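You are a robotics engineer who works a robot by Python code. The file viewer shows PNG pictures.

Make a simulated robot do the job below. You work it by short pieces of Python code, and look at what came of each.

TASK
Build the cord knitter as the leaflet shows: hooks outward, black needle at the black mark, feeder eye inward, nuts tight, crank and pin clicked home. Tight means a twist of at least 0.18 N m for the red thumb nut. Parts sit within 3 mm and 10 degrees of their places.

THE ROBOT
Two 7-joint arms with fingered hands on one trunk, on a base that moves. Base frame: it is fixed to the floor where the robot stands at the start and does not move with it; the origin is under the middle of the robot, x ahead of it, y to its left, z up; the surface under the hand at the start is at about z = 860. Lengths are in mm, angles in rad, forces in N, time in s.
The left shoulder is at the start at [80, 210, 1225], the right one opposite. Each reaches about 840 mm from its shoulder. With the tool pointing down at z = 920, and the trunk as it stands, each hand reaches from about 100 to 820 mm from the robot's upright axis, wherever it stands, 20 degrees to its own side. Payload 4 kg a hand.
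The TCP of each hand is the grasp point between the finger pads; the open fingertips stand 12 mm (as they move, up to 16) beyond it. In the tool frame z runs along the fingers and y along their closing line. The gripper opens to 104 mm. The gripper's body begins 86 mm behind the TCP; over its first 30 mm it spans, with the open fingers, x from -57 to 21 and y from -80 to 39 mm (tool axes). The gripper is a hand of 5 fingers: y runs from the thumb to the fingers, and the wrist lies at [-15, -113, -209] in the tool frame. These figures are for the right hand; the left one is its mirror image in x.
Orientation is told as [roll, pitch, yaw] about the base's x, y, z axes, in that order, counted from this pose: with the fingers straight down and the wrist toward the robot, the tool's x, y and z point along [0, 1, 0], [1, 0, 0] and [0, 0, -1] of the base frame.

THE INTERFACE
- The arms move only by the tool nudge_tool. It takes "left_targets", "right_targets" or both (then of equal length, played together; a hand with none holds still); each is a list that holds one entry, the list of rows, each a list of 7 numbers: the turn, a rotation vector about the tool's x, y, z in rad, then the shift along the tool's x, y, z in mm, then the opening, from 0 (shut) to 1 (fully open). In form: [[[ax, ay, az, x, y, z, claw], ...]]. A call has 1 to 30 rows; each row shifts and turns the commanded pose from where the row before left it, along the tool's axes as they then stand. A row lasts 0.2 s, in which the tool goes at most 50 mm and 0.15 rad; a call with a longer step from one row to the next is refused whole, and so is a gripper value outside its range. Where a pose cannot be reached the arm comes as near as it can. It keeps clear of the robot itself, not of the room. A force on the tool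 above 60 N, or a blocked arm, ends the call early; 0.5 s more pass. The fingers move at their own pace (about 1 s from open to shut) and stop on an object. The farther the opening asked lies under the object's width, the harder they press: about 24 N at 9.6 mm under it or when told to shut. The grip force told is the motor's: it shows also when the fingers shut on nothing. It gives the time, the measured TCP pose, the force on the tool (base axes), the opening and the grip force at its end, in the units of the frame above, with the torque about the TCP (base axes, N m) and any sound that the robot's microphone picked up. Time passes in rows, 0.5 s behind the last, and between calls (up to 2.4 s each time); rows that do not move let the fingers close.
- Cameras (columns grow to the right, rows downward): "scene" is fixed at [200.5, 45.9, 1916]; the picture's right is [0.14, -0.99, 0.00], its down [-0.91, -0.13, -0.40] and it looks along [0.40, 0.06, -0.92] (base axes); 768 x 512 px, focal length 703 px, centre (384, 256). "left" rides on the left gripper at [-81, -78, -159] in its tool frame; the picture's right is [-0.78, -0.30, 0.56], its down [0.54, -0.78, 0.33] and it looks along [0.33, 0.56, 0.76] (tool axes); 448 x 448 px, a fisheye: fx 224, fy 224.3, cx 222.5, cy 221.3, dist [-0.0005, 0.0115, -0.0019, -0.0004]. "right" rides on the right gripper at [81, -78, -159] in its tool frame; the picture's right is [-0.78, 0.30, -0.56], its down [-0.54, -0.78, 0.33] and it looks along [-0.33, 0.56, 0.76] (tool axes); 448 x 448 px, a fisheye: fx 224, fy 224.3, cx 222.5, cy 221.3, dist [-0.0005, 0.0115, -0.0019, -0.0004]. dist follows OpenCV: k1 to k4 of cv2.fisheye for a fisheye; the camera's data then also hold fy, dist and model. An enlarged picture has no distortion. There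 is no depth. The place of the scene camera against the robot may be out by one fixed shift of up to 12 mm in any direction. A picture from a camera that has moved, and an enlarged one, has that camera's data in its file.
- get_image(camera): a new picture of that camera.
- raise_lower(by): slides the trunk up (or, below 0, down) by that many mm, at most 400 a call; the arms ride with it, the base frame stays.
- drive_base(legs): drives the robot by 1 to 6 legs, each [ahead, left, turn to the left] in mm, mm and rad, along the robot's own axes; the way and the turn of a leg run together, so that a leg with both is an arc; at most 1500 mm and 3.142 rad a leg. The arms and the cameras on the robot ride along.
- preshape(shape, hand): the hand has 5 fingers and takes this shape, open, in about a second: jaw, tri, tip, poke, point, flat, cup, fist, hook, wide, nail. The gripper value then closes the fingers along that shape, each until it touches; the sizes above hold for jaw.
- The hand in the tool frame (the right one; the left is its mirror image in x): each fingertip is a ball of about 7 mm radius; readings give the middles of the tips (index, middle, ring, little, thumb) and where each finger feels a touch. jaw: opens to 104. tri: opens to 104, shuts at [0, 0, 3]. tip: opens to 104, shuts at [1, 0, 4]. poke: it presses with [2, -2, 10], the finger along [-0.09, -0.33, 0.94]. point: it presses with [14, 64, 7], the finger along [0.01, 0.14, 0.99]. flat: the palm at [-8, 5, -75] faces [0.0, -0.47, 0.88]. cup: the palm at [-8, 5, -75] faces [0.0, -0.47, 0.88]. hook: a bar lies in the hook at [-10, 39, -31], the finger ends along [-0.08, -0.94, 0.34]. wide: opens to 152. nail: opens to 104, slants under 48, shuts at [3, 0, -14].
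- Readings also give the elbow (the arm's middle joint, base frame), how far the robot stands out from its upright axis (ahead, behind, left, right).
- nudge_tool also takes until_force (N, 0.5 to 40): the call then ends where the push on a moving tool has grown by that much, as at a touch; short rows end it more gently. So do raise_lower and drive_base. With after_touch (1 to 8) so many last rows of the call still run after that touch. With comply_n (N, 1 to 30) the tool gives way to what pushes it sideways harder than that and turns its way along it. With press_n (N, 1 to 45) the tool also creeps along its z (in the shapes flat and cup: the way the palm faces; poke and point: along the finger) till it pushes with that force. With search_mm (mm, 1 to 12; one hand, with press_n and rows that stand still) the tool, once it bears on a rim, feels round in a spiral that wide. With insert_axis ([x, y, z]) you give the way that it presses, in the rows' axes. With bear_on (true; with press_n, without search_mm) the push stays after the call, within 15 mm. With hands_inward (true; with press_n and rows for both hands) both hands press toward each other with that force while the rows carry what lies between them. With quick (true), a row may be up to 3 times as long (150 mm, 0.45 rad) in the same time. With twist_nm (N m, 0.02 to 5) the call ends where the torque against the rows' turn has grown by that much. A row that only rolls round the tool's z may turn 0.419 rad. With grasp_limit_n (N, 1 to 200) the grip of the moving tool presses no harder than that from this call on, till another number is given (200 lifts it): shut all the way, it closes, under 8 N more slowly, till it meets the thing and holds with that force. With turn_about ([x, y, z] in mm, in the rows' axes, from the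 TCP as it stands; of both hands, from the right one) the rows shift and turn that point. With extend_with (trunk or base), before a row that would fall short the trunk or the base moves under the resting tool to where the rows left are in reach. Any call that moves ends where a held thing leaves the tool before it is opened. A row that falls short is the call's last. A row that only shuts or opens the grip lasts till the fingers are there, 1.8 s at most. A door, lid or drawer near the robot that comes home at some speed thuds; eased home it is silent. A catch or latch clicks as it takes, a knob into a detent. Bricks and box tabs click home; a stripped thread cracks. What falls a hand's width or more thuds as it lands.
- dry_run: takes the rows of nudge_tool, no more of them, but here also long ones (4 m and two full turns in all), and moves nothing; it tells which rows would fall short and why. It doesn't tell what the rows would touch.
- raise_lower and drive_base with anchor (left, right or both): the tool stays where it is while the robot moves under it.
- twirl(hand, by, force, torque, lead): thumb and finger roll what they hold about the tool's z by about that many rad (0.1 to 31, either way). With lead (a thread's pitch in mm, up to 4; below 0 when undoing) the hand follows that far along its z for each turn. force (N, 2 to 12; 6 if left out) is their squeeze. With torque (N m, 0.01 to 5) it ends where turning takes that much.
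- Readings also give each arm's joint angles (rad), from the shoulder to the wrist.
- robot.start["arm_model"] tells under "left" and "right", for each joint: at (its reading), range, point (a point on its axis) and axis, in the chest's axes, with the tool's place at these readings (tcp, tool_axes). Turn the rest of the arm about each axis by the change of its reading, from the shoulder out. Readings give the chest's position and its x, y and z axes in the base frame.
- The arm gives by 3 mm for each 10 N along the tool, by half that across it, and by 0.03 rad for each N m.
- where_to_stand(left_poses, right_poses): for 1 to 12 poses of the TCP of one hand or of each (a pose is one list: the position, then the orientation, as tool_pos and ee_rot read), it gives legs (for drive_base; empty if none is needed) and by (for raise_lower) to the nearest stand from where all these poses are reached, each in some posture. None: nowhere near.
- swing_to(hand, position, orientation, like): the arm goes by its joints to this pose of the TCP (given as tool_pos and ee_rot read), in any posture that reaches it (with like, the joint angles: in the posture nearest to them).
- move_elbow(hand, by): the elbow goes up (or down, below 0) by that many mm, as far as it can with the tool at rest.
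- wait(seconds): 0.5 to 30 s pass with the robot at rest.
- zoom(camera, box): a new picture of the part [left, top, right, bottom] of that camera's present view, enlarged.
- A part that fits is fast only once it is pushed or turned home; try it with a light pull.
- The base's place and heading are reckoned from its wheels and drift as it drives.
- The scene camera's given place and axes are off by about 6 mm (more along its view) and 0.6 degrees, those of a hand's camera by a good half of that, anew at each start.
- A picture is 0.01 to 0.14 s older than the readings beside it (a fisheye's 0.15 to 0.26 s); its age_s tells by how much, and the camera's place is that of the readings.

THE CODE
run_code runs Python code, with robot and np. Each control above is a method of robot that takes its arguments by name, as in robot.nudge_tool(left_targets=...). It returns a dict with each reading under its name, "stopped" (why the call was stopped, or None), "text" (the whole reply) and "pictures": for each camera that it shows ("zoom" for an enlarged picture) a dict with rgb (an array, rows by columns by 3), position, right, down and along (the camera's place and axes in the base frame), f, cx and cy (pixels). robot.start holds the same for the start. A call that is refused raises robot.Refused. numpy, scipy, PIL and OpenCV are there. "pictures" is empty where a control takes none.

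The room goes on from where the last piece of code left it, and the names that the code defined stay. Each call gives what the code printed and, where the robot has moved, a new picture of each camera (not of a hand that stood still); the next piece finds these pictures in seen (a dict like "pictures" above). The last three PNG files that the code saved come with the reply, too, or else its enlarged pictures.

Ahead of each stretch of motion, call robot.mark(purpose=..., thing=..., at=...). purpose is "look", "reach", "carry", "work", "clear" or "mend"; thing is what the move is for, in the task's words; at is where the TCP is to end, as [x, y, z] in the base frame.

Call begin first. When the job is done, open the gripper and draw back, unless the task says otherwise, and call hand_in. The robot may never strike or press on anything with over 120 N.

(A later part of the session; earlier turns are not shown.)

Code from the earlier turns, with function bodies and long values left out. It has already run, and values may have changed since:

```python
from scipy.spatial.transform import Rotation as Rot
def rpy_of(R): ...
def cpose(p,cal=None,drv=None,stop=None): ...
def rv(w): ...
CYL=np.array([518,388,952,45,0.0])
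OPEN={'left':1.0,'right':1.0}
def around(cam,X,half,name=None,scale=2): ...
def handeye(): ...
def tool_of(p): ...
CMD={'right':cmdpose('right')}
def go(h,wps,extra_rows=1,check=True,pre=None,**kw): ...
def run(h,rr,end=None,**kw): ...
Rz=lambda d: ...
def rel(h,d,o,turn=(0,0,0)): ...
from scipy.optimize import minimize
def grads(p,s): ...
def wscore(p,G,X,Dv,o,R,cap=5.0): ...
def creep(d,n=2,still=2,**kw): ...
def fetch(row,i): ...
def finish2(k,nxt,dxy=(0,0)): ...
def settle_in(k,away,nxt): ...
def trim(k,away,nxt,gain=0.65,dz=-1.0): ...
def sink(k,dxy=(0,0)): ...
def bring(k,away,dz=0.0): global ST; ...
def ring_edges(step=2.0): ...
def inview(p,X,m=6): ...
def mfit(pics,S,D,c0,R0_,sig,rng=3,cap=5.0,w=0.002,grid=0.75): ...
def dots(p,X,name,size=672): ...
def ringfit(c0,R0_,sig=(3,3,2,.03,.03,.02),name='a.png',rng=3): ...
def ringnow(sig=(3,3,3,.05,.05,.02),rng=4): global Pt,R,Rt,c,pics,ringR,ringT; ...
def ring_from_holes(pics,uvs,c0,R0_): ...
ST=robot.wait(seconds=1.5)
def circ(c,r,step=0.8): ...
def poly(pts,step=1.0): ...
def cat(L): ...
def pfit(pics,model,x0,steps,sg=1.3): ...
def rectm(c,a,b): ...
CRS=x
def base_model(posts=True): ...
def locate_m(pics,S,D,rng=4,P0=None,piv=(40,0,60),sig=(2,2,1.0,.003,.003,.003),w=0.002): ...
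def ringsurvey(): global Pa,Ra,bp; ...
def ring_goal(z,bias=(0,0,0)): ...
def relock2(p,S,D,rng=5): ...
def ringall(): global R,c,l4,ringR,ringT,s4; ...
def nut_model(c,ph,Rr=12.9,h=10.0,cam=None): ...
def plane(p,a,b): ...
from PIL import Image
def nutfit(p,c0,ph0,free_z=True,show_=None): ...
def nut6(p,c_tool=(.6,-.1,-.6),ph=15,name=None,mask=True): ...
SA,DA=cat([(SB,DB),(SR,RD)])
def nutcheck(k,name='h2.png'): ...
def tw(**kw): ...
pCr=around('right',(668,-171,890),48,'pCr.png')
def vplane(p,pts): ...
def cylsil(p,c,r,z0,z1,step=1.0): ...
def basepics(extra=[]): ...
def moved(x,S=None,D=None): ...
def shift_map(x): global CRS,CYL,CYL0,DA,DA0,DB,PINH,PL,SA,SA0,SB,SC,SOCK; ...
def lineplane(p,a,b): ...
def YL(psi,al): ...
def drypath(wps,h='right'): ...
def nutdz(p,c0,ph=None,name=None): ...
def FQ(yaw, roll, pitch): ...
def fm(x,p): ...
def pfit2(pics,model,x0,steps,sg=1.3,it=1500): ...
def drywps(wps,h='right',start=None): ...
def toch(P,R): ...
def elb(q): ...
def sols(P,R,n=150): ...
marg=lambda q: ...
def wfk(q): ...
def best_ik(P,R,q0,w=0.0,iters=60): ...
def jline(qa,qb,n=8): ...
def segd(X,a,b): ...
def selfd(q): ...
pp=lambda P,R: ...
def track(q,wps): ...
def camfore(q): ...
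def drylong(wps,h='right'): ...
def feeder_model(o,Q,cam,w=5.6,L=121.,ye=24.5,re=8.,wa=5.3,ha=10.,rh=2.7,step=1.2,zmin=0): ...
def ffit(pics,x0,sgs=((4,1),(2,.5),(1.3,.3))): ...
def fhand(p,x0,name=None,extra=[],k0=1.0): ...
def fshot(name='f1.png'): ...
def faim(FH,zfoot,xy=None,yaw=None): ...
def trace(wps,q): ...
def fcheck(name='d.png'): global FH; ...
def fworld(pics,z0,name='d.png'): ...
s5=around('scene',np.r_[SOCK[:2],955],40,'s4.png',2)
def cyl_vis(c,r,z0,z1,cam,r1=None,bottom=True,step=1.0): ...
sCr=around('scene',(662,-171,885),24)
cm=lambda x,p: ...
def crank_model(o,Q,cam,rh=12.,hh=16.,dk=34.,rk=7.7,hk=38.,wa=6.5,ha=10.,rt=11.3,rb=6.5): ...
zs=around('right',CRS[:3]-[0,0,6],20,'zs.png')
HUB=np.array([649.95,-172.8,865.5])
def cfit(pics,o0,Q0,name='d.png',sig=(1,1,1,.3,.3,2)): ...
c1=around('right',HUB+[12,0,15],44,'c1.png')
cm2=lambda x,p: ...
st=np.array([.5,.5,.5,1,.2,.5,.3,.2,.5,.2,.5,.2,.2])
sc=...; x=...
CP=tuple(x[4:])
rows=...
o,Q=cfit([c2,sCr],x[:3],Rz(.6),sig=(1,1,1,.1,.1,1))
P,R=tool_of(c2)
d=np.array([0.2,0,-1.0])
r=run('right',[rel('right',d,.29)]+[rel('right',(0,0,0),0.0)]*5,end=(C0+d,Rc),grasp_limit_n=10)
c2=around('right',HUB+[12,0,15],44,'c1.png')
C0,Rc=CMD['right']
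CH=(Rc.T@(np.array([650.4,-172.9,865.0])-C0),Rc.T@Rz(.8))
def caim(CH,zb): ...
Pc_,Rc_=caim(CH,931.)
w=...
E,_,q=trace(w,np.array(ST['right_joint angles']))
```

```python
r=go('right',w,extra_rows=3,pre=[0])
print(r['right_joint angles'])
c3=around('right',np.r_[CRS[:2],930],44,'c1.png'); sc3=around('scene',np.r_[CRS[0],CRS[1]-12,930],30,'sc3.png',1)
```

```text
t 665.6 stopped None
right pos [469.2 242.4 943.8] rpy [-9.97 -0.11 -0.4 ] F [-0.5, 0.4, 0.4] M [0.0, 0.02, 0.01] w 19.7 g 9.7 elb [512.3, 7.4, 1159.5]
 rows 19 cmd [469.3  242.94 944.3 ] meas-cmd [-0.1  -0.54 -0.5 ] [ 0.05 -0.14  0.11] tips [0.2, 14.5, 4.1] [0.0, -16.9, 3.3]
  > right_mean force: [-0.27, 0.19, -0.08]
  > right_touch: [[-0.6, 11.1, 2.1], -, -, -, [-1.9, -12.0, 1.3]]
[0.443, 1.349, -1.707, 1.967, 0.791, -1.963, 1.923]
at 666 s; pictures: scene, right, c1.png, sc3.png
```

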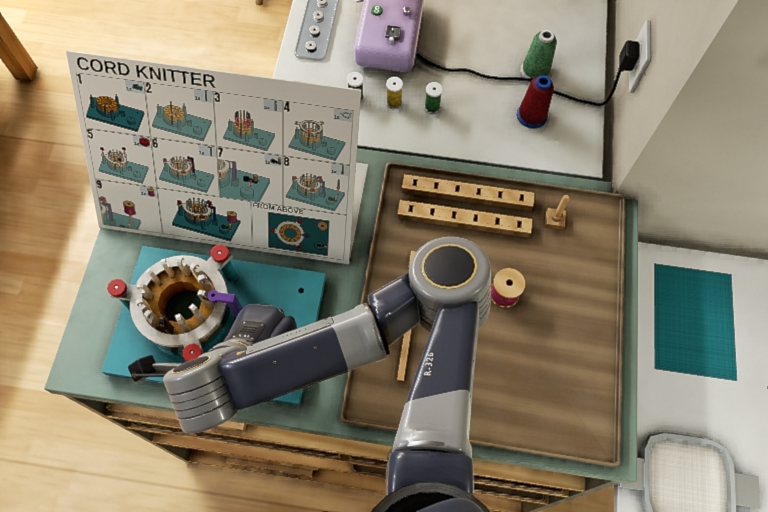

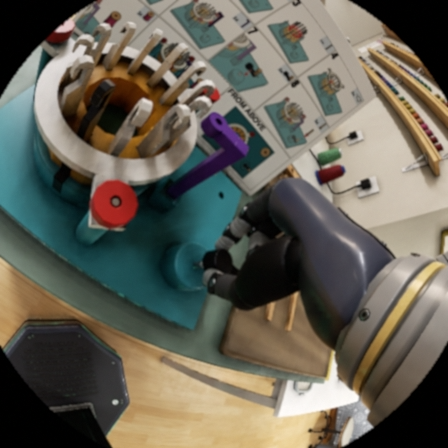

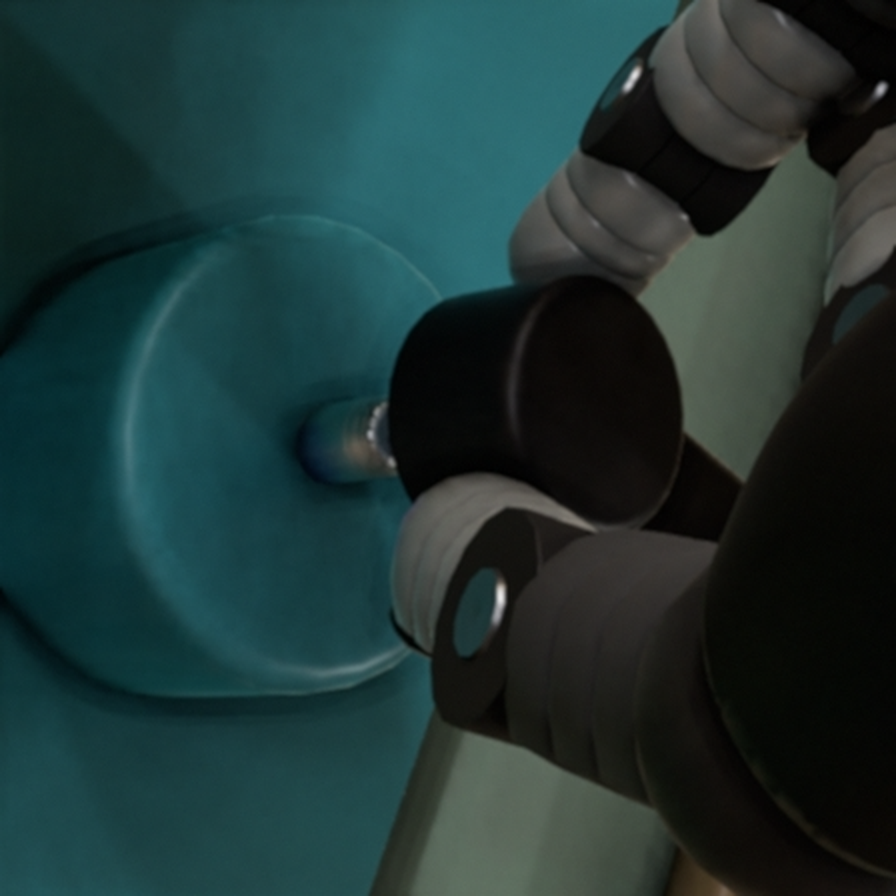

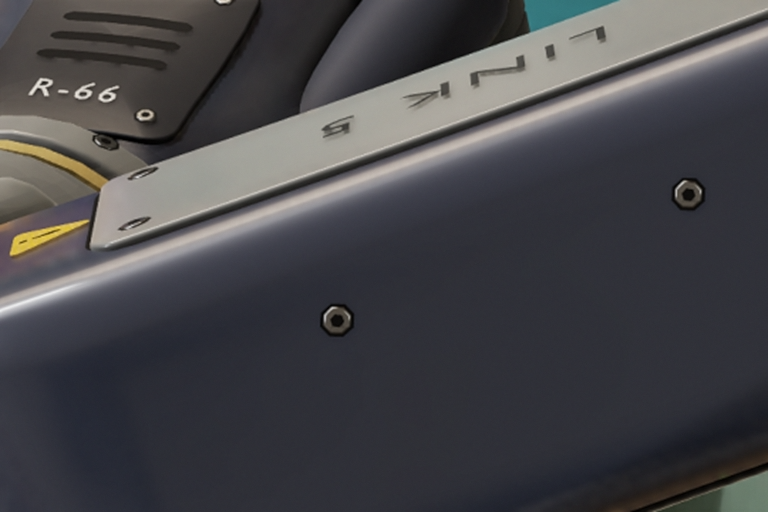

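```python
THC=[((0,-16.9,3.3),8),((0,-21.5,-6),9),((0,-25.5,-15),10),((0,-30,-25),10),((-4,-36,-48),22),((0,15,4),5)]
def hub_sil(o,Q,cam,step=.7):
    c=Q.T@(cam-o); rh,hh,dk,rk,hk,wa,ha,rt,rb=CP; f=1.2; out=[]
    for z,far in ((hh-f,True),(f-.6,False)):
        S,D=circ(np.array([0,0,z]),rh+.15-f,step); v=c-S; v/=np.linalg.norm(v,axis=1)[:,None]
        n=np.cross(D,v); n/=np.linalg.norm(n,axis=1)[:,None]; rad=np.c_[S[:,:2],0*S[:,2]]; n*=np.sign((n*rad).sum(1))[:,None]
        m=(n[:,2]>0) if far else (n[:,2]<0); out.append(((S+f*n)[m],D[m]))
    v=c[:2]; a=np.arctan2(v[1],v[0]); b=np.arccos(rh/np.linalg.norm(v)); zs=np.arange(f,hh-f,step)
    for s in (1,-1): out.append((np.c_[np.full(len(zs),(rh+.15)*np.cos(a+s*b)),np.full(len(zs),(rh+.15)*np.sin(a+s*b)),zs],np.tile([0,0,1.],(len(zs),1))))
    t=np.arange(rh+1,dk-4,step*.6); s=-np.sign(c[1])
    out.append((np.c_[t,np.full(len(t),s*wa),np.full(len(t),ha-.4)],np.tile([1.,0,0],(len(t),1))))
    out.append((np.c_[t,np.full(len(t),-s*wa),np.full(len(t),ha-7.6)],np.tile([1.,0,0],(len(t),1))))
    S,D=cat(out); return o+S@Q.T,D@Q.T
def chand(p,x0,name='d.png',starts=(0,-6,6,-12)):
    P,R=tool_of(p); c0,Q0=x0; t,_=handeye(); piv=np.array([0,0,3.5])
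    def pose_(y):
        Z=rv(np.radians(y[3:])); return piv+Z@(c0-piv)+y[:3],Z@Q0
    def mod(y,pp):
        c,Q=pose_(y); S,D=hub_sil(P+R@c,R@Q,cpose(pp)[0]); u=(S-P)@R-t; u/=np.linalg.norm(u,axis=1)[:,None]; m=np.ones(len(S),bool)
        for cc,rr in THC:
            v=np.array(cc)-t; m&=np.linalg.norm(v-(u@v)[:,None]*u,axis=1)>rr
        return S[m],D[m]
    res=[]
    for a in starts:
        y=np.array([0,0,0,0,a,0.])
        for sg,k in ((5,1),(2.5,.6),(1.3,.3)): y,sc=pfit2([p],mod,y,np.array([.7,.7,.7,2,3,2])*k,sg,it=800)
        res.append((sc,y)); 
    res.sort(key=lambda a:-a[0]); print([(round(s,2),y.round(1).tolist()) for s,y in res]); y=res[0][1]; c,Q=pose_(y)
    print('hub bottom in tool',c,'world',P+R@c,'tilt',np.degrees(Rot.from_matrix(R@Q@Rz(90)).as_rotvec()))
    if name: dots(p,mod(y,p)[0],name,896)
    return c,Q
CH1=chand(c2,CH,'d0.png')
BP=[np.r_[CYL[:2],960],(560,250,900),(440,300,900)]
Pa,Ra=locate_m(basepics()+[c3],SA,DA)
CH2=chand(c3,CH1)
l=around('left',np.r_[CRS[:2],935],16,'l.png')
```

```text
[(np.float64(1.01), [-0.8, 0.5, -0.4, -1.8, -3.6, 2.6]), (np.float64(0.98), [-0.9, 0.6, -0.6, 1.1, -0.3, 0.9]), (np.float64(0.96), [0.4, -0.7, -3.0, 2.5, -2.6, 1.7]), (np.float64(0.87), [6.2, -8.0, -17.1, 11.0, 14.2, -13.1])]
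hub bottom in tool [-0.31  0.08 13.  ] world [ 651.03 -172.17  865.52] tilt [-0.67 -4.48 88.39]
located 0.98 tool [470.56 243.05 944.82] -cmd [1.27 0.11 0.52] [0.07 0.29 0.07]
[(np.float64(1.5), [-1.1, 1.0, 2.0, -1.5, -1.7, 3.2]), (np.float64(1.48), [-0.7, 0.3, 0.4, 1.4, 2.1, 1.0]), (np.float64(1.48), [-0.8, 0.3, 0.4, 3.1, 4.4, -1.0]), (np.float64(1.46), [-0.5, 0.0, 0.6, -5.0, -3.2, 3.6])]
hub bottom in tool [-1.72  1.3  14.95] world [471.75 238.76 930.38] tilt [-5.26 -3.89 -5.44]
at 666 s; pictures: d0.png, d.png, l.png
```

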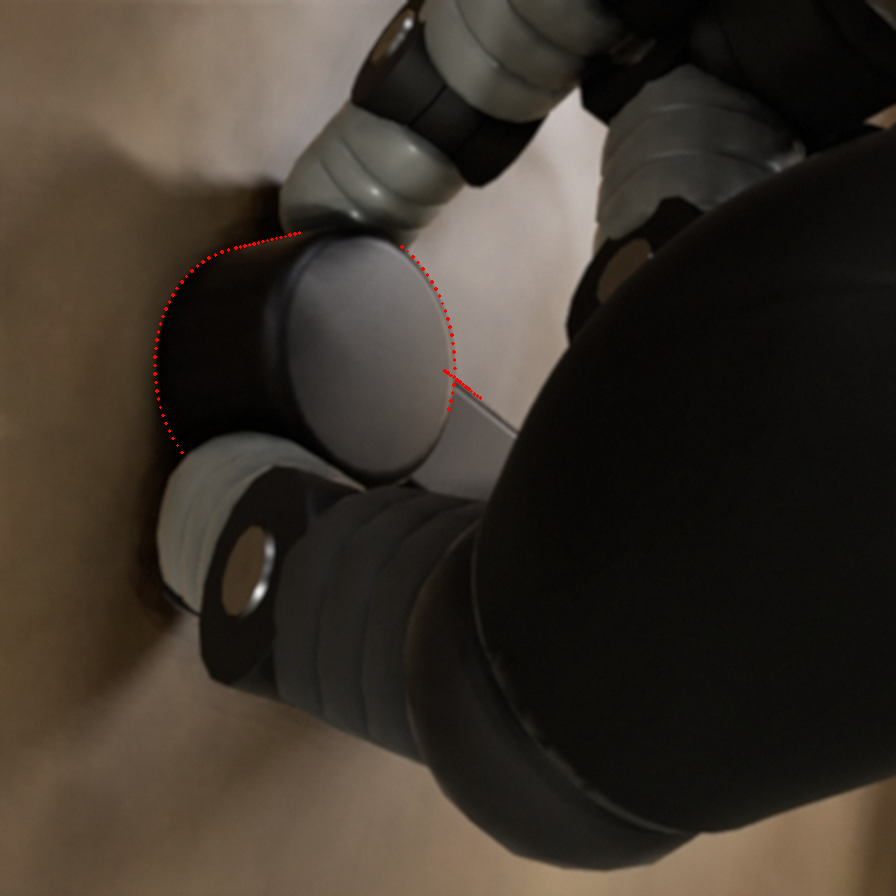

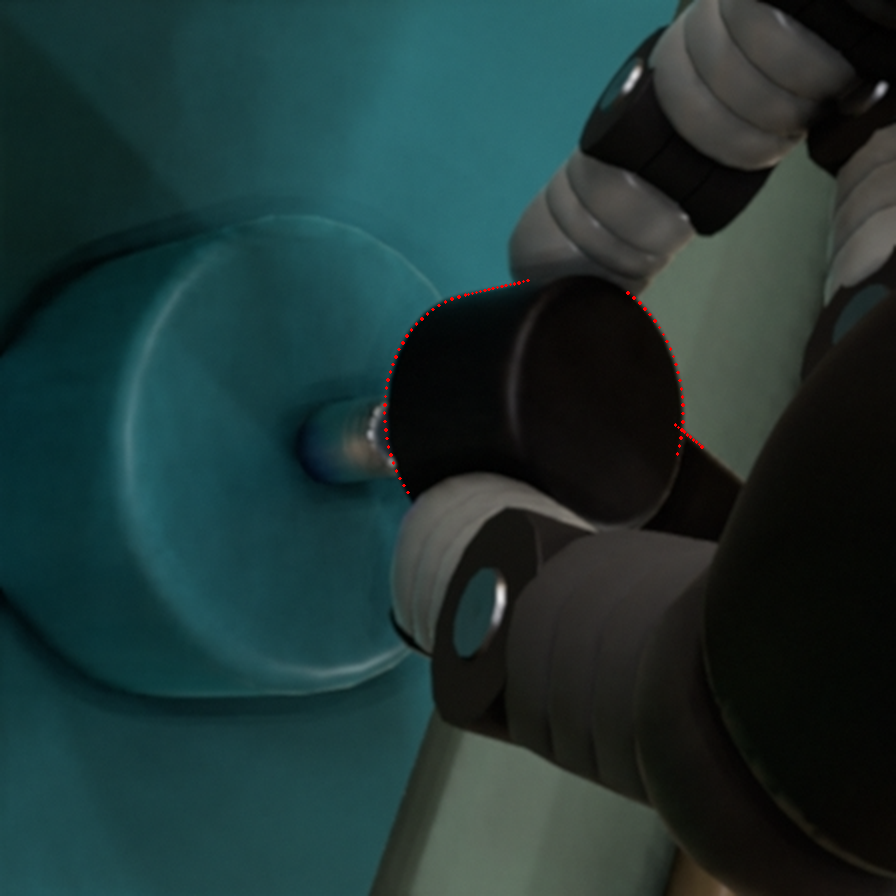

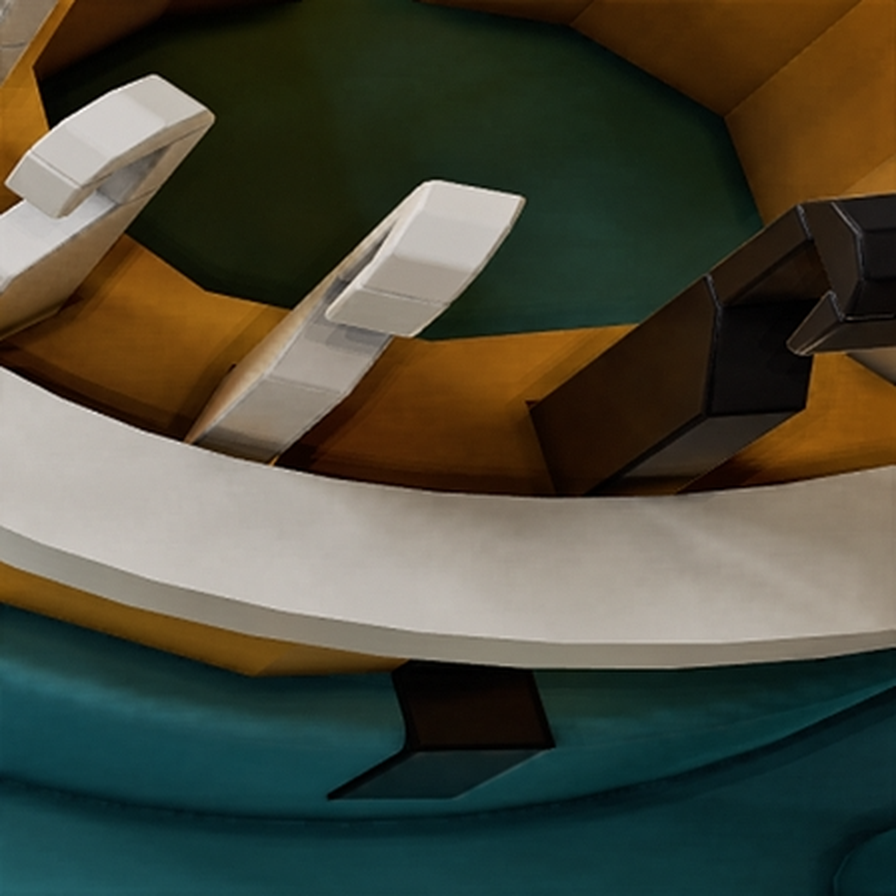

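```python
def boss_model(x,p):
    cam=cpose(p)[0]; return cat([cyl_vis(x[:2],x[2],881,x[3],cam,step=1.2),cyl_vis(x[:2],x[4],x[3]+.7,x[5],cam,step=.6)])
sb_=[p for p in zs0] if 'zs0' in globals() else []
x=[*CRS[:2],22,907.5,3.9,920.0]
for sg,k in ((3,1),(1.5,.5)): x,sc=pfit2([zs,c3,s5],boss_model,x,np.array([.5,.5,.5,.7,.2,.7])*k,sg)
print(x,sc,CRS); BOSS=x
for p in (zs,c3):
    y,sc=pfit2([p],lambda y,p:boss_model([*y,*BOSS[2:]],p),BOSS[:2],[.4,.4],1.5); print(y,sc)
Image.fromarray(np.hstack([dots(p,boss_model(BOSS,p)[0],None,800) for p in (zs,c3)])).save('d0.png')
THC=[((0,-16.9,3.3),8),((0,-21.5,-6),9),((0,-25.5,-15),9.5),((0,-30,-25),9),((-4,-38,-48),17),((0,15,4),5)]
def chand(p,x0,name='d.png',sig=(1.5,.5,.7,1.5,2,3),w=.01):
    P,R=tool_of(p); c0,Q0=x0; t,_=handeye(); piv=np.array([0,0,3.5]); sig=np.array(sig); k=cpose(p)
    def pose_(y):
        Z=rv(np.radians(y[3:])); return piv+Z@(c0-piv)+y[:3],Z@Q0
    S0,D0=hub_sil(P+R@c0,R@Q0,k[0]); u=(S0-P)@R-t; u/=np.linalg.norm(u,axis=1)[:,None]; m=np.ones(len(S0),bool)
    for cc,rr in THC:
        v=np.array(cc)-t; m&=np.linalg.norm(v-(u@v)[:,None]*u,axis=1)>rr
    Sl=((S0[m]-P)@R-c0)@Q0; Dl=D0[m]@R@Q0
    def mod(y):
        c,Q=pose_(y); return P+(c+Sl@Q.T)@R.T,Dl@Q.T@R.T
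    y=np.zeros(6)
    for sg in (6,3,1.4):
        G=grads(p,sg); y=minimize(lambda y:-wscore(p,G,*mod(y*sig),*k)+w*(y@y),y,method='BFGS',options=dict(eps=1e-2,maxiter=60)).x
    y=y*sig; c,Q=pose_(y)
    print('delta',y,'hub bottom in tool',c,'world',P+R@c,'tilt',np.degrees(Rot.from_matrix(R@Q@Rz(90)).as_rotvec()))
    if name: dots(p,mod(y)[0],name,896)
    return c,Q
CHp=(np.array([0.3,-.7,13.3]),CH[1])
chand(c2,CHp,None); CH2=chand(c3,CHp)
```

```text
[468.27 241.64  23.65 907.9    3.06 919.29] 2.720663589367665 [468.47 241.7  920.81   3.34]
[468.2  241.64] 0.8943397368646605
[469.35 240.55] 0.5252292224208898
delta [-0.14  0.33 -0.72 -0.25  0.57  0.2 ] hub bottom in tool [ 0.26 -0.32 12.58] world [ 650.4  -172.58  865.84] tilt [ 1.03  0.32 90.53]
delta [-0.83  0.27 -0.47 -0.14  2.72  0.5 ] hub bottom in tool [-0.06 -0.4  12.81] world [470.07 240.78 932.21] tilt [ 2.79  0.05 -0.72]
at 666 s; pictures: d0.png, d.png
```

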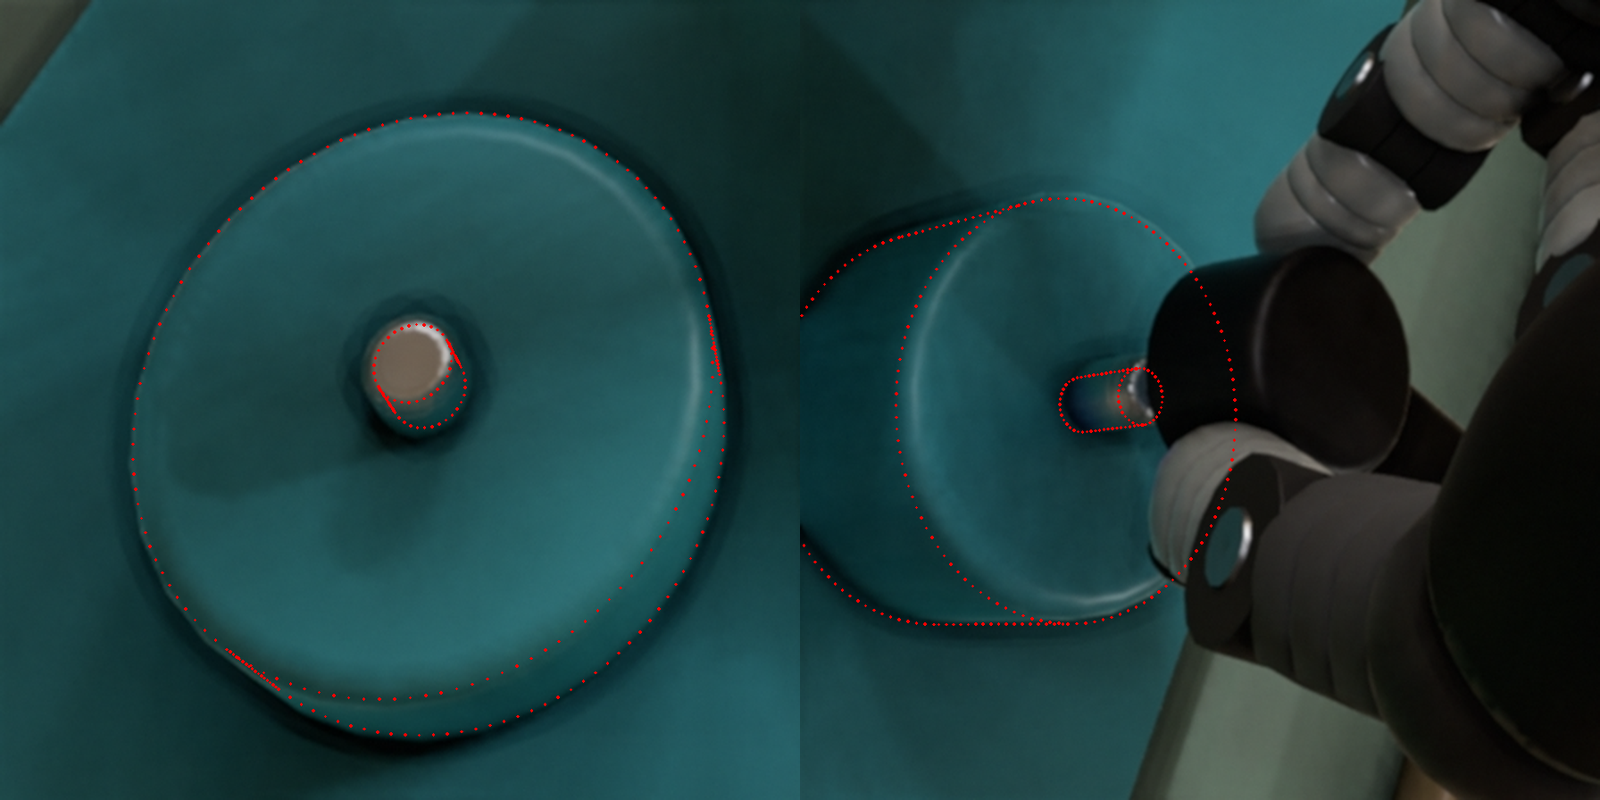

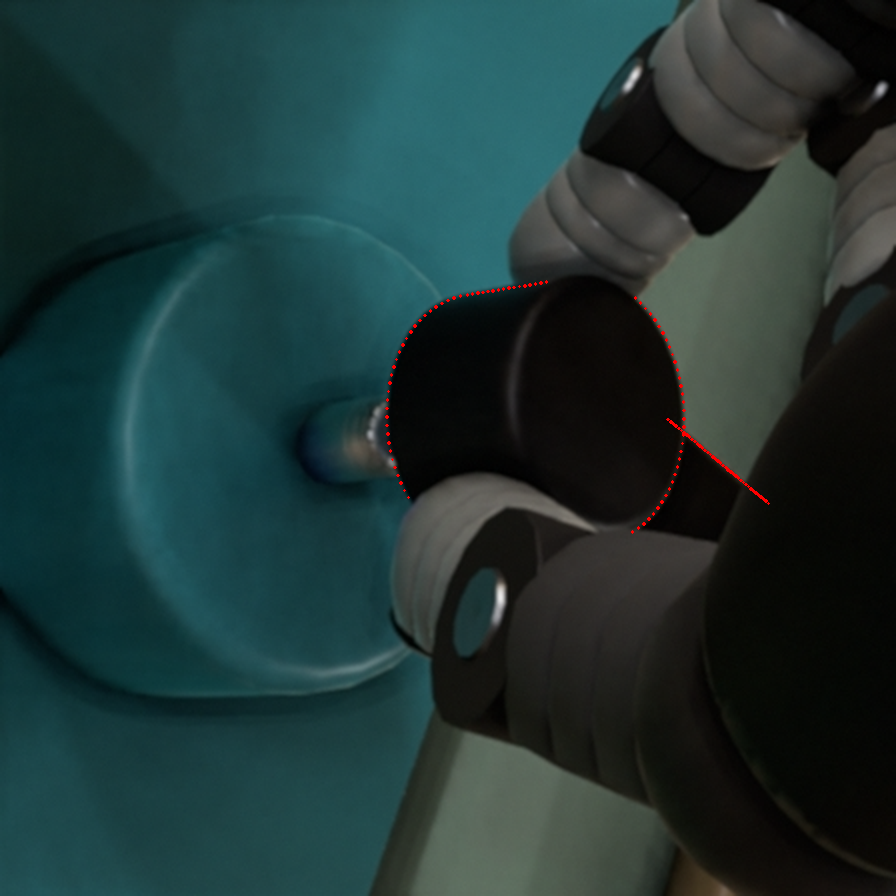

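```python
print(CMD['right'],OPEN)
c=around('right',np.r_[CRS[:2],930],44)
```

```text
(array([469.3 , 242.94, 944.3 ]), array([[ 0.01,  1.  , -0.  ],
       [ 0.98, -0.01, -0.17],
       [-0.17, -0.  , -0.98]])) {'left': 1.0, 'right': 0.0}
at 666 s; pictures: 1555_zoom.png
```

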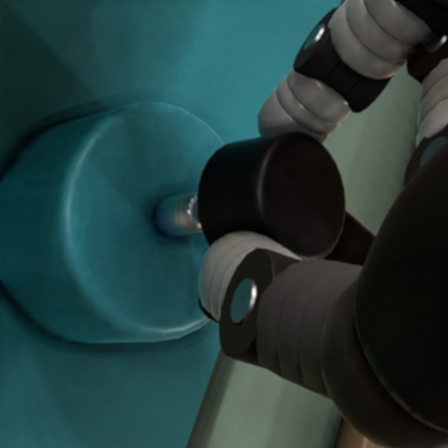

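```python
robot.mark(purpose='carry',thing='crank',at=[468.2,243.5,935])
r=creep((-1.1,0.5,-9.3),n=4,still=3)
c=around('right',np.r_[CRS[:2],922],44)
Pl,Rl=locate_m(basepics()+[c],SA,DA)
CHq=chand(c,CHp)
```

```text
t 667.0 stopped None
right pos [468.4 242.  934.3] rpy [-9.97 -0.17 -0.4 ] F [0.3, -0.1, 0.2] M [-0.01, -0.03, -0.02] w 19.7 g 10.2 elb [520.9, 16.8, 1184.7]
 rows 7 cmd [468.2  243.44 935.  ] meas-cmd [ 0.2  -1.44 -0.7 ] [ 0.05 -0.2   0.11] tips [0.2, 14.5, 4.1] [0.0, -16.9, 3.3]
  > right_mean force: [-0.17, 0.1, -0.35]
  > right_touch: [[-1.0, 10.5, 3.1], -, -, -, [-1.9, -12.2, 1.5]]
located 0.96 tool [470.03 242.69 935.53] -cmd [ 1.84 -0.74  0.53] [0.06 0.44 0.18]
delta [-0.88  0.18 -0.57 -0.35  2.51  0.5 ] hub bottom in tool [-0.15 -0.46 12.71] world [469.46 240.35 923.03] tilt [ 2.57 -0.01 -0.58]
at 667 s; pictures: scene, right, d.png
```

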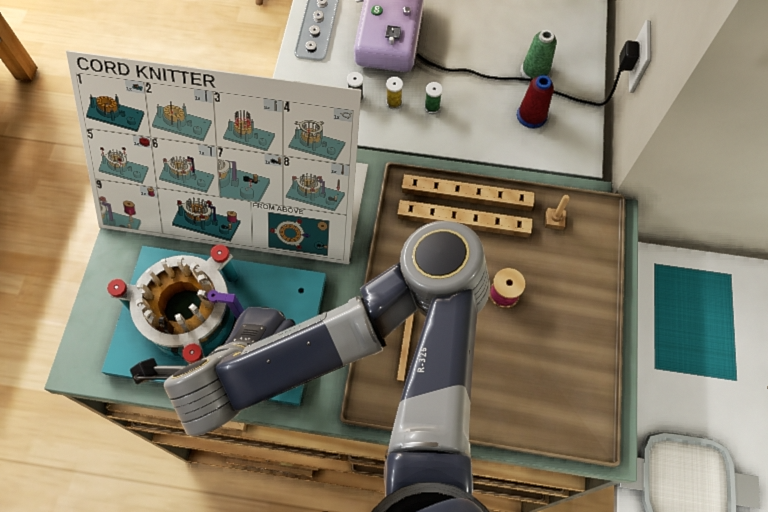

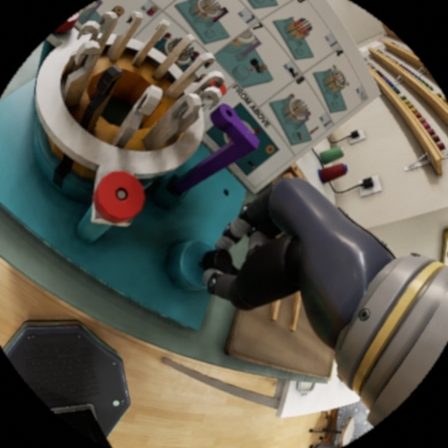

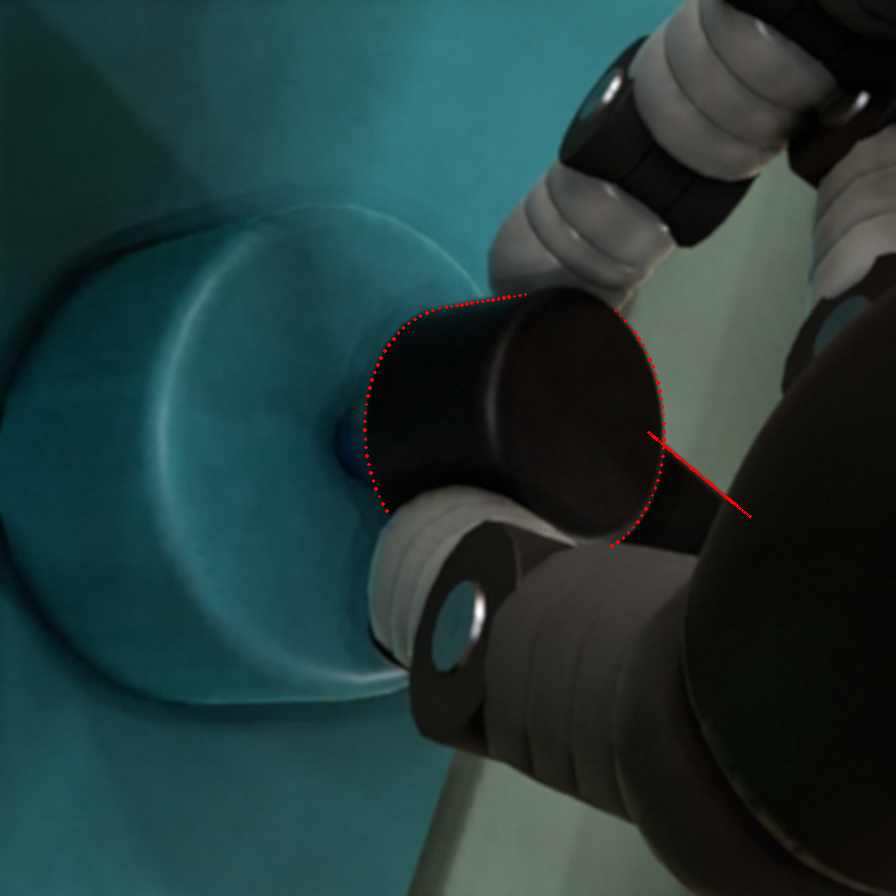

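```python
print(BOSS,CRS)
c2=around('right',np.r_[CRS[:2],905],56)
mod=lambda x,p: cyl_vis(x[:2],BOSS[2],881,x[2],cpose(p)[0],step=1.0)
for sg in (3,1.5):
    x,sc=pfit2([c2],mod,np.r_[CRS[:2],BOSS[3]],[1,1,1],sg); print(x,sc)
mod2=lambda x,p: cyl_vis(x[:2],BOSS[2],881,BOSS[3],cpose(p)[0],step=1.0)
for sg in (3,1.5):
    x2,sc=pfit2([c2],mod2,np.r_[CRS[:2]],[1,1],sg); print(x2,sc)
_=dots(c2,np.vstack([mod2(x2,c2)[0],cyl_vis(x2[:2],4,908,920,cpose(c2)[0],step=1.)[0]]),'d.png',896)
print(cpose(c2)[0])
```

```text
[468.27 241.64  23.65 907.9    3.06 919.29] [468.47 241.7  920.81   3.34]
[468.25 241.73 908.94] 0.4193351376137094
[469.59 240.08 907.67] 0.5513564395067763
[468.57 241.05] 0.4138821120975798
[469.55 240.18] 0.5504245345160523
[ 392.61  349.99 1076.14]
at 667 s; pictures: d.png
```

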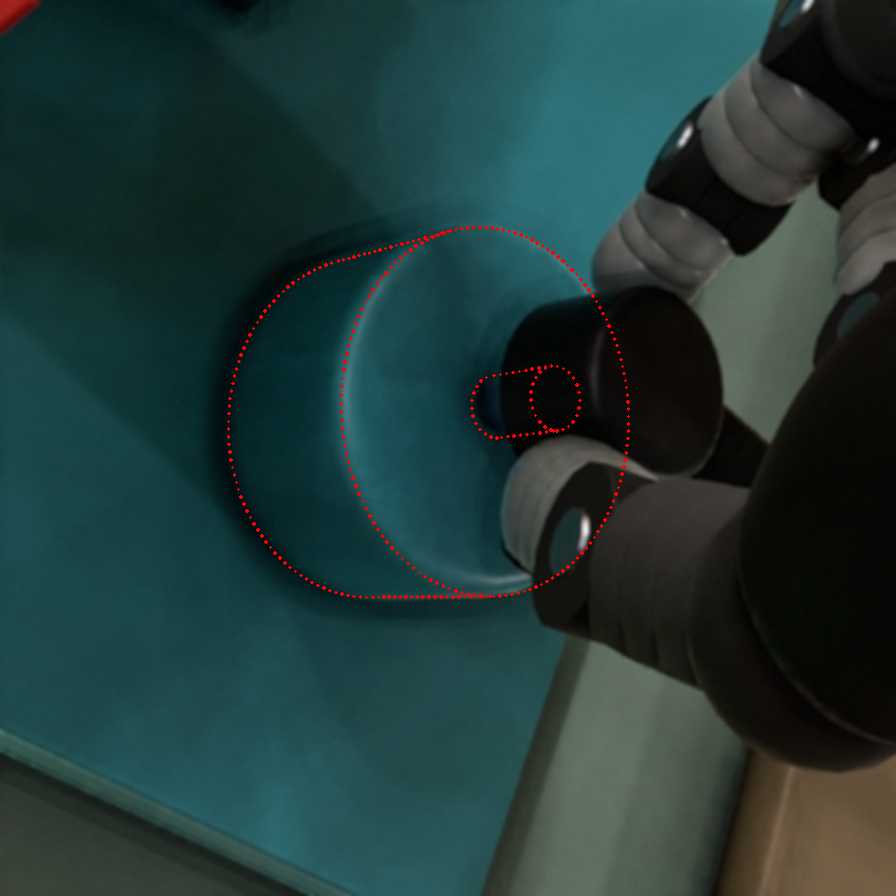

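```python
robot.mark(purpose='work',thing='crank',at=[468.2,243.4,920])
rr=[rel('right',(0,0,-1.0),0.0)]*16
r=run('right',rr,until_force=4)
c=around('right',np.r_[CRS[:2],912],44)
```

```text
t 670.6 stopped stopped in row 15 (right hand): the force on the tool changed by as much as was asked; the commanded pose now lies on the row's line, as far along as the tool got
right pos [467.2 247.2 923.2] rpy [-9.97 -0.17 -0.4 ] F [0.9, 1.8, -0.3] M [-0.01, -0.03, 0.0] w 19.1 g 10.6 elb [521.5, 30.4, 1213.5]
 rows 16 cmd [468.   243.55 922.7 ] meas-cmd [-0.8   3.65  0.5 ] [ 0.06 -0.21  0.1 ] tips [0.2, 14.5, 4.1] [0.0, -16.9, 3.3]
  > right_touch: [[-0.9, 12.0, 2.9], -, -, -, [-1.7, -12.3, 2.2]]
  > heard: snap
  > stopped in row 15 (right hand): the force on the tool changed by as much as was asked; the commanded pose now lies on the row's line, as far along as the tool got
at 671 s; pictures: scene, right, 1576_zoom.png
```

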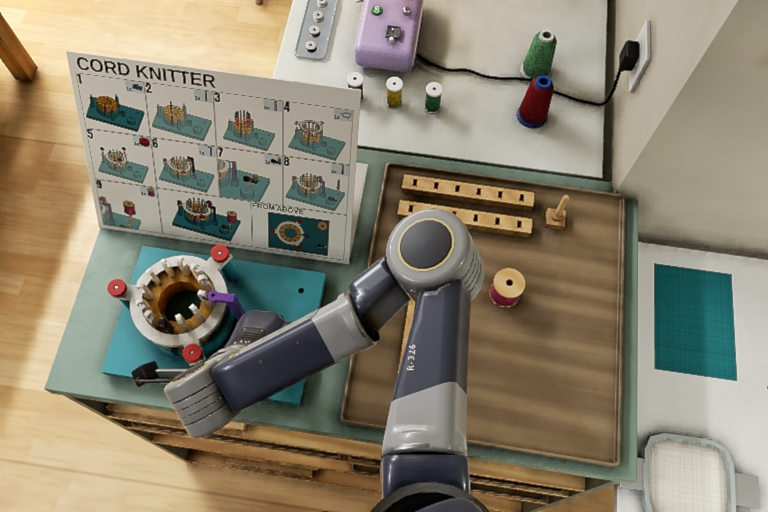

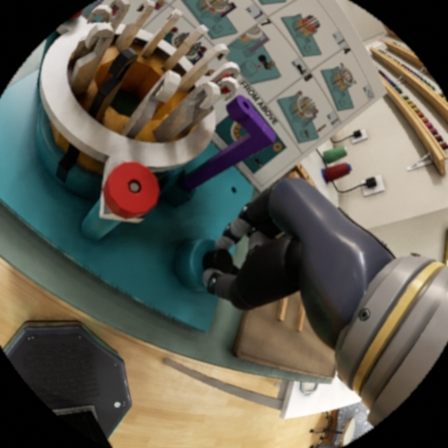

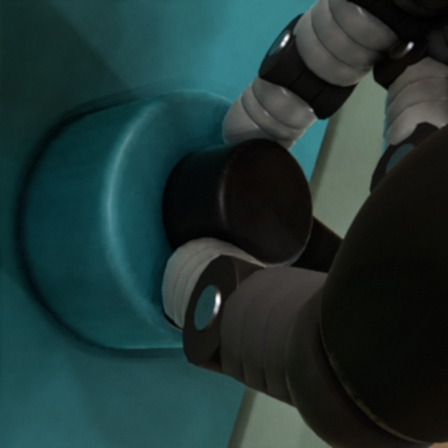

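```python
print(r['text'])
Pl,Rl=locate_m(basepics()+[c],SA,DA,rng=5)
CHq=chand(c,CHp,name='e.png')
c2=around('right',np.r_[CRS[:2],905],56)
for sg in (3,1.5):
    x2,sc=pfit2([c2],mod2,np.r_[469.5,240.2],[1,1],sg); print(x2,sc)
_=dots(c2,np.vstack([mod2(x2,c2)[0],cyl_vis(x2[:2],11.5,908,924,cpose(c2)[0],step=1.)[0]]),'d.png',896)
```

```text
t: 670.6
left_tool_pos: [373.6, 639.9, 1143.2]
left_ee_rot: [-0.003, 0.002, 0.526]
left_contact_force: [-0.6, 0.3, 0.0]
left_moment: [0.0, 0.0, 0.04]
left_gripper_width: 103.8
left_grasp_force: 0.1
left_shape: jaw
left_fingertips: [[-5.6, 58.1, 2.1], [11.4, 58.8, 4.4], [27.8, 59.6, 0.4], [42.4, 56.7, -19.1], [-0.2, -58.8, 2.4]]
left_joint angles: [0.557, 1.171, -0.452, 1.696, 0.618, -2.023, 0.278]
left_elbow: [125.0, 606.8, 1088.4]
right_tool_pos: [467.2, 247.2, 923.2]
right_ee_rot: [-0.174, -0.003, -0.007]
right_contact_force: [0.9, 1.8, -0.3]
right_moment: [-0.01, -0.03, 0.0]
right_gripper_width: 19.1
right_grasp_force: 10.6
right_shape: tip
right_fingertips: [[0.2, 14.5, 4.1], [-7.5, -3.1, -59.4], [-24.9, -4.9, -65.2], [-36.7, -5.9, -69.3], [0.0, -16.9, 3.3]]
right_touch: [[-0.9, 12.0, 2.9], -, -, -, [-1.7, -12.3, 2.2]]
right_joint angles: [0.377, 1.531, -1.902, 1.943, 0.942, -1.763, 2.096]
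right_elbow: [521.5, 30.4, 1213.5]
right joints allow a turn about the tool's z of: [1.222, -1.222]
trunk travel left (down, up): [-596.0, 244.0]
robot x, y, heading: [46.9, 143.4, 0.522]
stands out: [608.0, 270.0, 429.0, 405.0]
chest position: [48.7, 147.5, 1221.1]
chest axes: [[0.8642, 0.5031, -0.0031], [-0.5031, 0.8642, -0.0006], [0.0024, 0.0021, 1.0]]
heard: snap
stopped in row 15 (right hand): the force on the tool changed by as much as was asked; the commanded pose now lies on the row's line, as far along as the tool got
located 0.91 tool [468.06 244.67 922.57] -cmd [ 0.06  1.12 -0.13] [ 0.1  -0.1   0.24]
delta [-0.87  0.1  -0.78 -0.08  0.68 -0.63] hub bottom in tool [-0.46 -0.59 12.51] world [467.47 242.06 910.32] tilt [ 0.76 -0.05  0.57]
[467.6  240.86] 0.32660778011394503
[468.81 238.81] 0.4169888015416686
at 671 s; pictures: e.png, d.png
```

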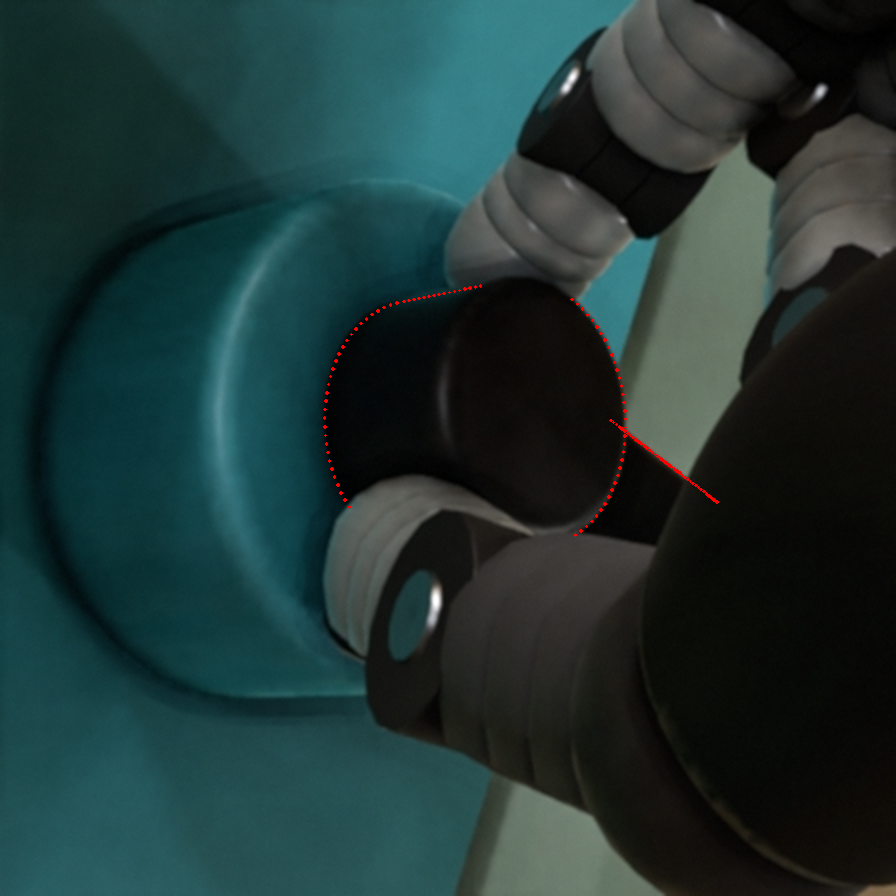

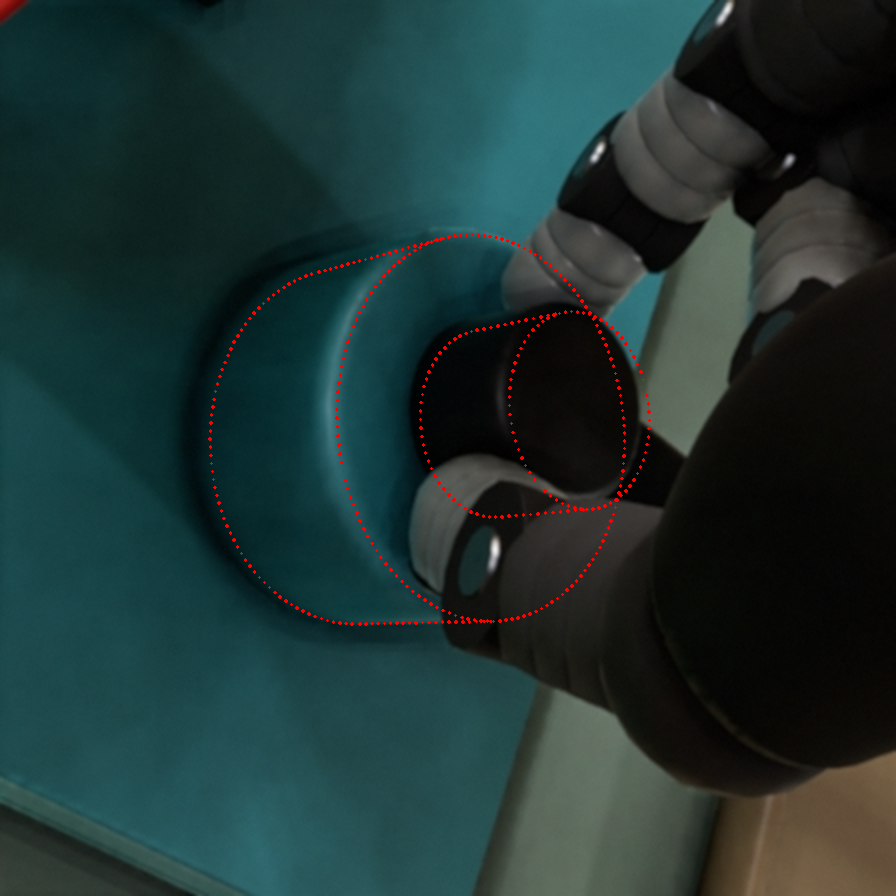

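```python
robot.mark(purpose='work',thing='crank',at=[468.0,243.5,919])
rr=[rel('right',(0,0,-0.7),0.0)]*8
r=run('right',rr,until_force=6)
c=around('right',np.r_[CRS[:2],912],44)
Pl,Rl=locate_m(basepics()+[c],SA,DA,rng=4)
CHq=chand(c,CHp,name='e.png')
```

```text
t 672.2 stopped stopped in row 6 (right hand): the force on the tool changed by as much as was asked; the commanded pose now lies on the row's line, as far along as the tool got
right pos [467.3 247.3 922.8] rpy [-9.97 -0.17 -0.4 ] F [0.8, 2.1, 1.9] M [-0.01, -0.03, 0.01] w 19.1 g 10.0 elb [519.4, 27.2, 1215.9]
 rows 8 cmd [468.   243.55 922.3 ] meas-cmd [-0.7   3.75  0.5 ] [ 0.05 -0.22  0.1 ] tips [0.2, 14.5, 4.1] [0.0, -16.9, 3.3]
  > right_touch: [[-0.9, 11.7, 3.7], -, -, -, [-2.1, -12.3, 2.1]]
  > stopped in row 6 (right hand): the force on the tool changed by as much as was asked; the commanded pose now lies on the row's line, as far along as the tool got
located 0.87 tool [469.84 244.41 921.95] -cmd [ 1.84  0.86 -0.35] [0.14 0.2  0.04]
delta [-0.9   0.14 -0.81  0.28  0.63 -0.84] hub bottom in tool [-0.5  -0.62 12.48] world [469.15 241.78 909.74] tilt [0.77 0.64 0.51]
at 672 s; pictures: scene, e.png
```

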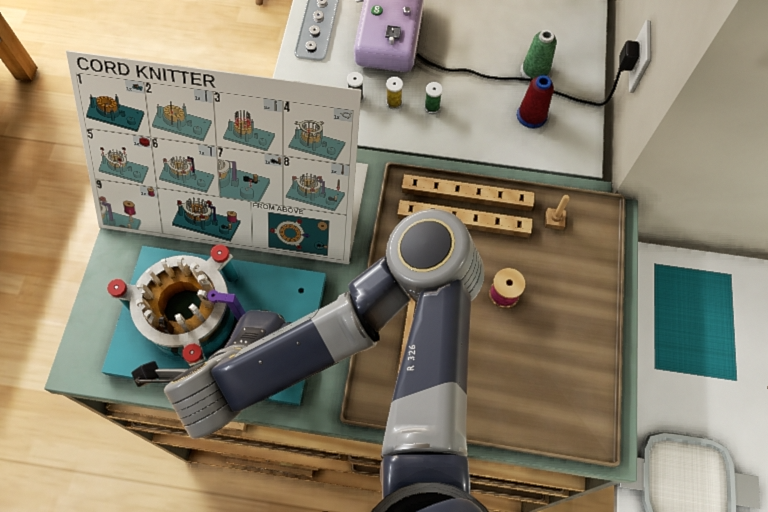

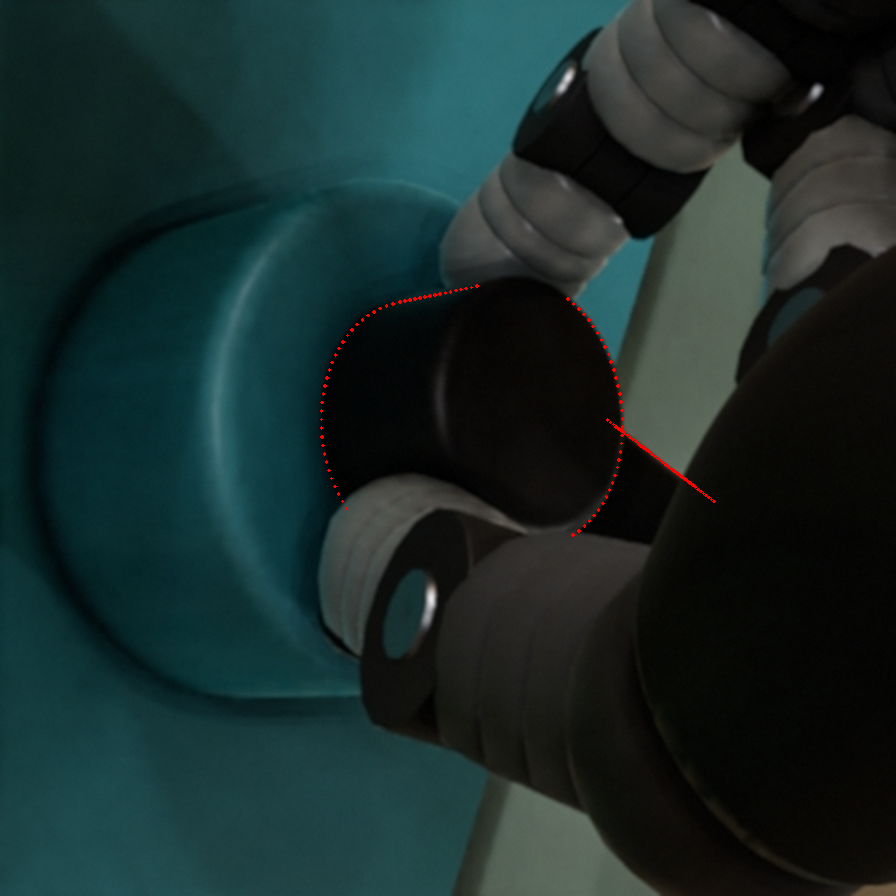

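```python
robot.mark(purpose='work',thing='crank',at=[468.0,243.5,924])
rr=[rel('right',(0,0,0.5),0.0)]*9
r=run('right',rr,until_force=4.5)
c=around('right',np.r_[CRS[:2],912],44)
Pl,Rl=locate_m(basepics()+[c],SA,DA,rng=4)
CHq=chand(c,CHp,name='e.png')
```

```text
t 673.5 stopped stopped in row 4 (right hand): the force on the tool changed by as much as was asked; the commanded pose now lies on the row's line, as far along as the tool got
right pos [467.3 247.  923.3] rpy [-9.97 -0.06 -0.23] F [1.2, 2.6, -1.8] M [0.05, -0.02, 0.02] w 19.3 g 10.3 elb [522.6, 30.2, 1215.9]
 rows 9 cmd [468.   243.55 922.7 ] meas-cmd [-0.7   3.45  0.6 ] [ 0.06 -0.1   0.27] tips [0.2, 14.5, 4.1] [0.0, -16.9, 3.3]
  > right_touch: [[-1.0, 11.6, 4.0], -, -, -, [-0.6, -12.7, 1.7]]
  > stopped in row 4 (right hand): the force on the tool changed by as much as was asked; the commanded pose now lies on the row's line, as far along as the tool got
located 0.90 tool [468.07 244.47 922.61] -cmd [ 0.07  0.92 -0.09] [ 0.17 -0.13  0.25]
delta [-0.5   0.02 -0.72 -0.43  0.95 -0.79] hub bottom in tool [-0.05 -0.61 12.58] world [467.47 242.26 910.22] tilt [ 1.1  -0.41  0.79]
at 674 s; pictures: scene, e.png
```

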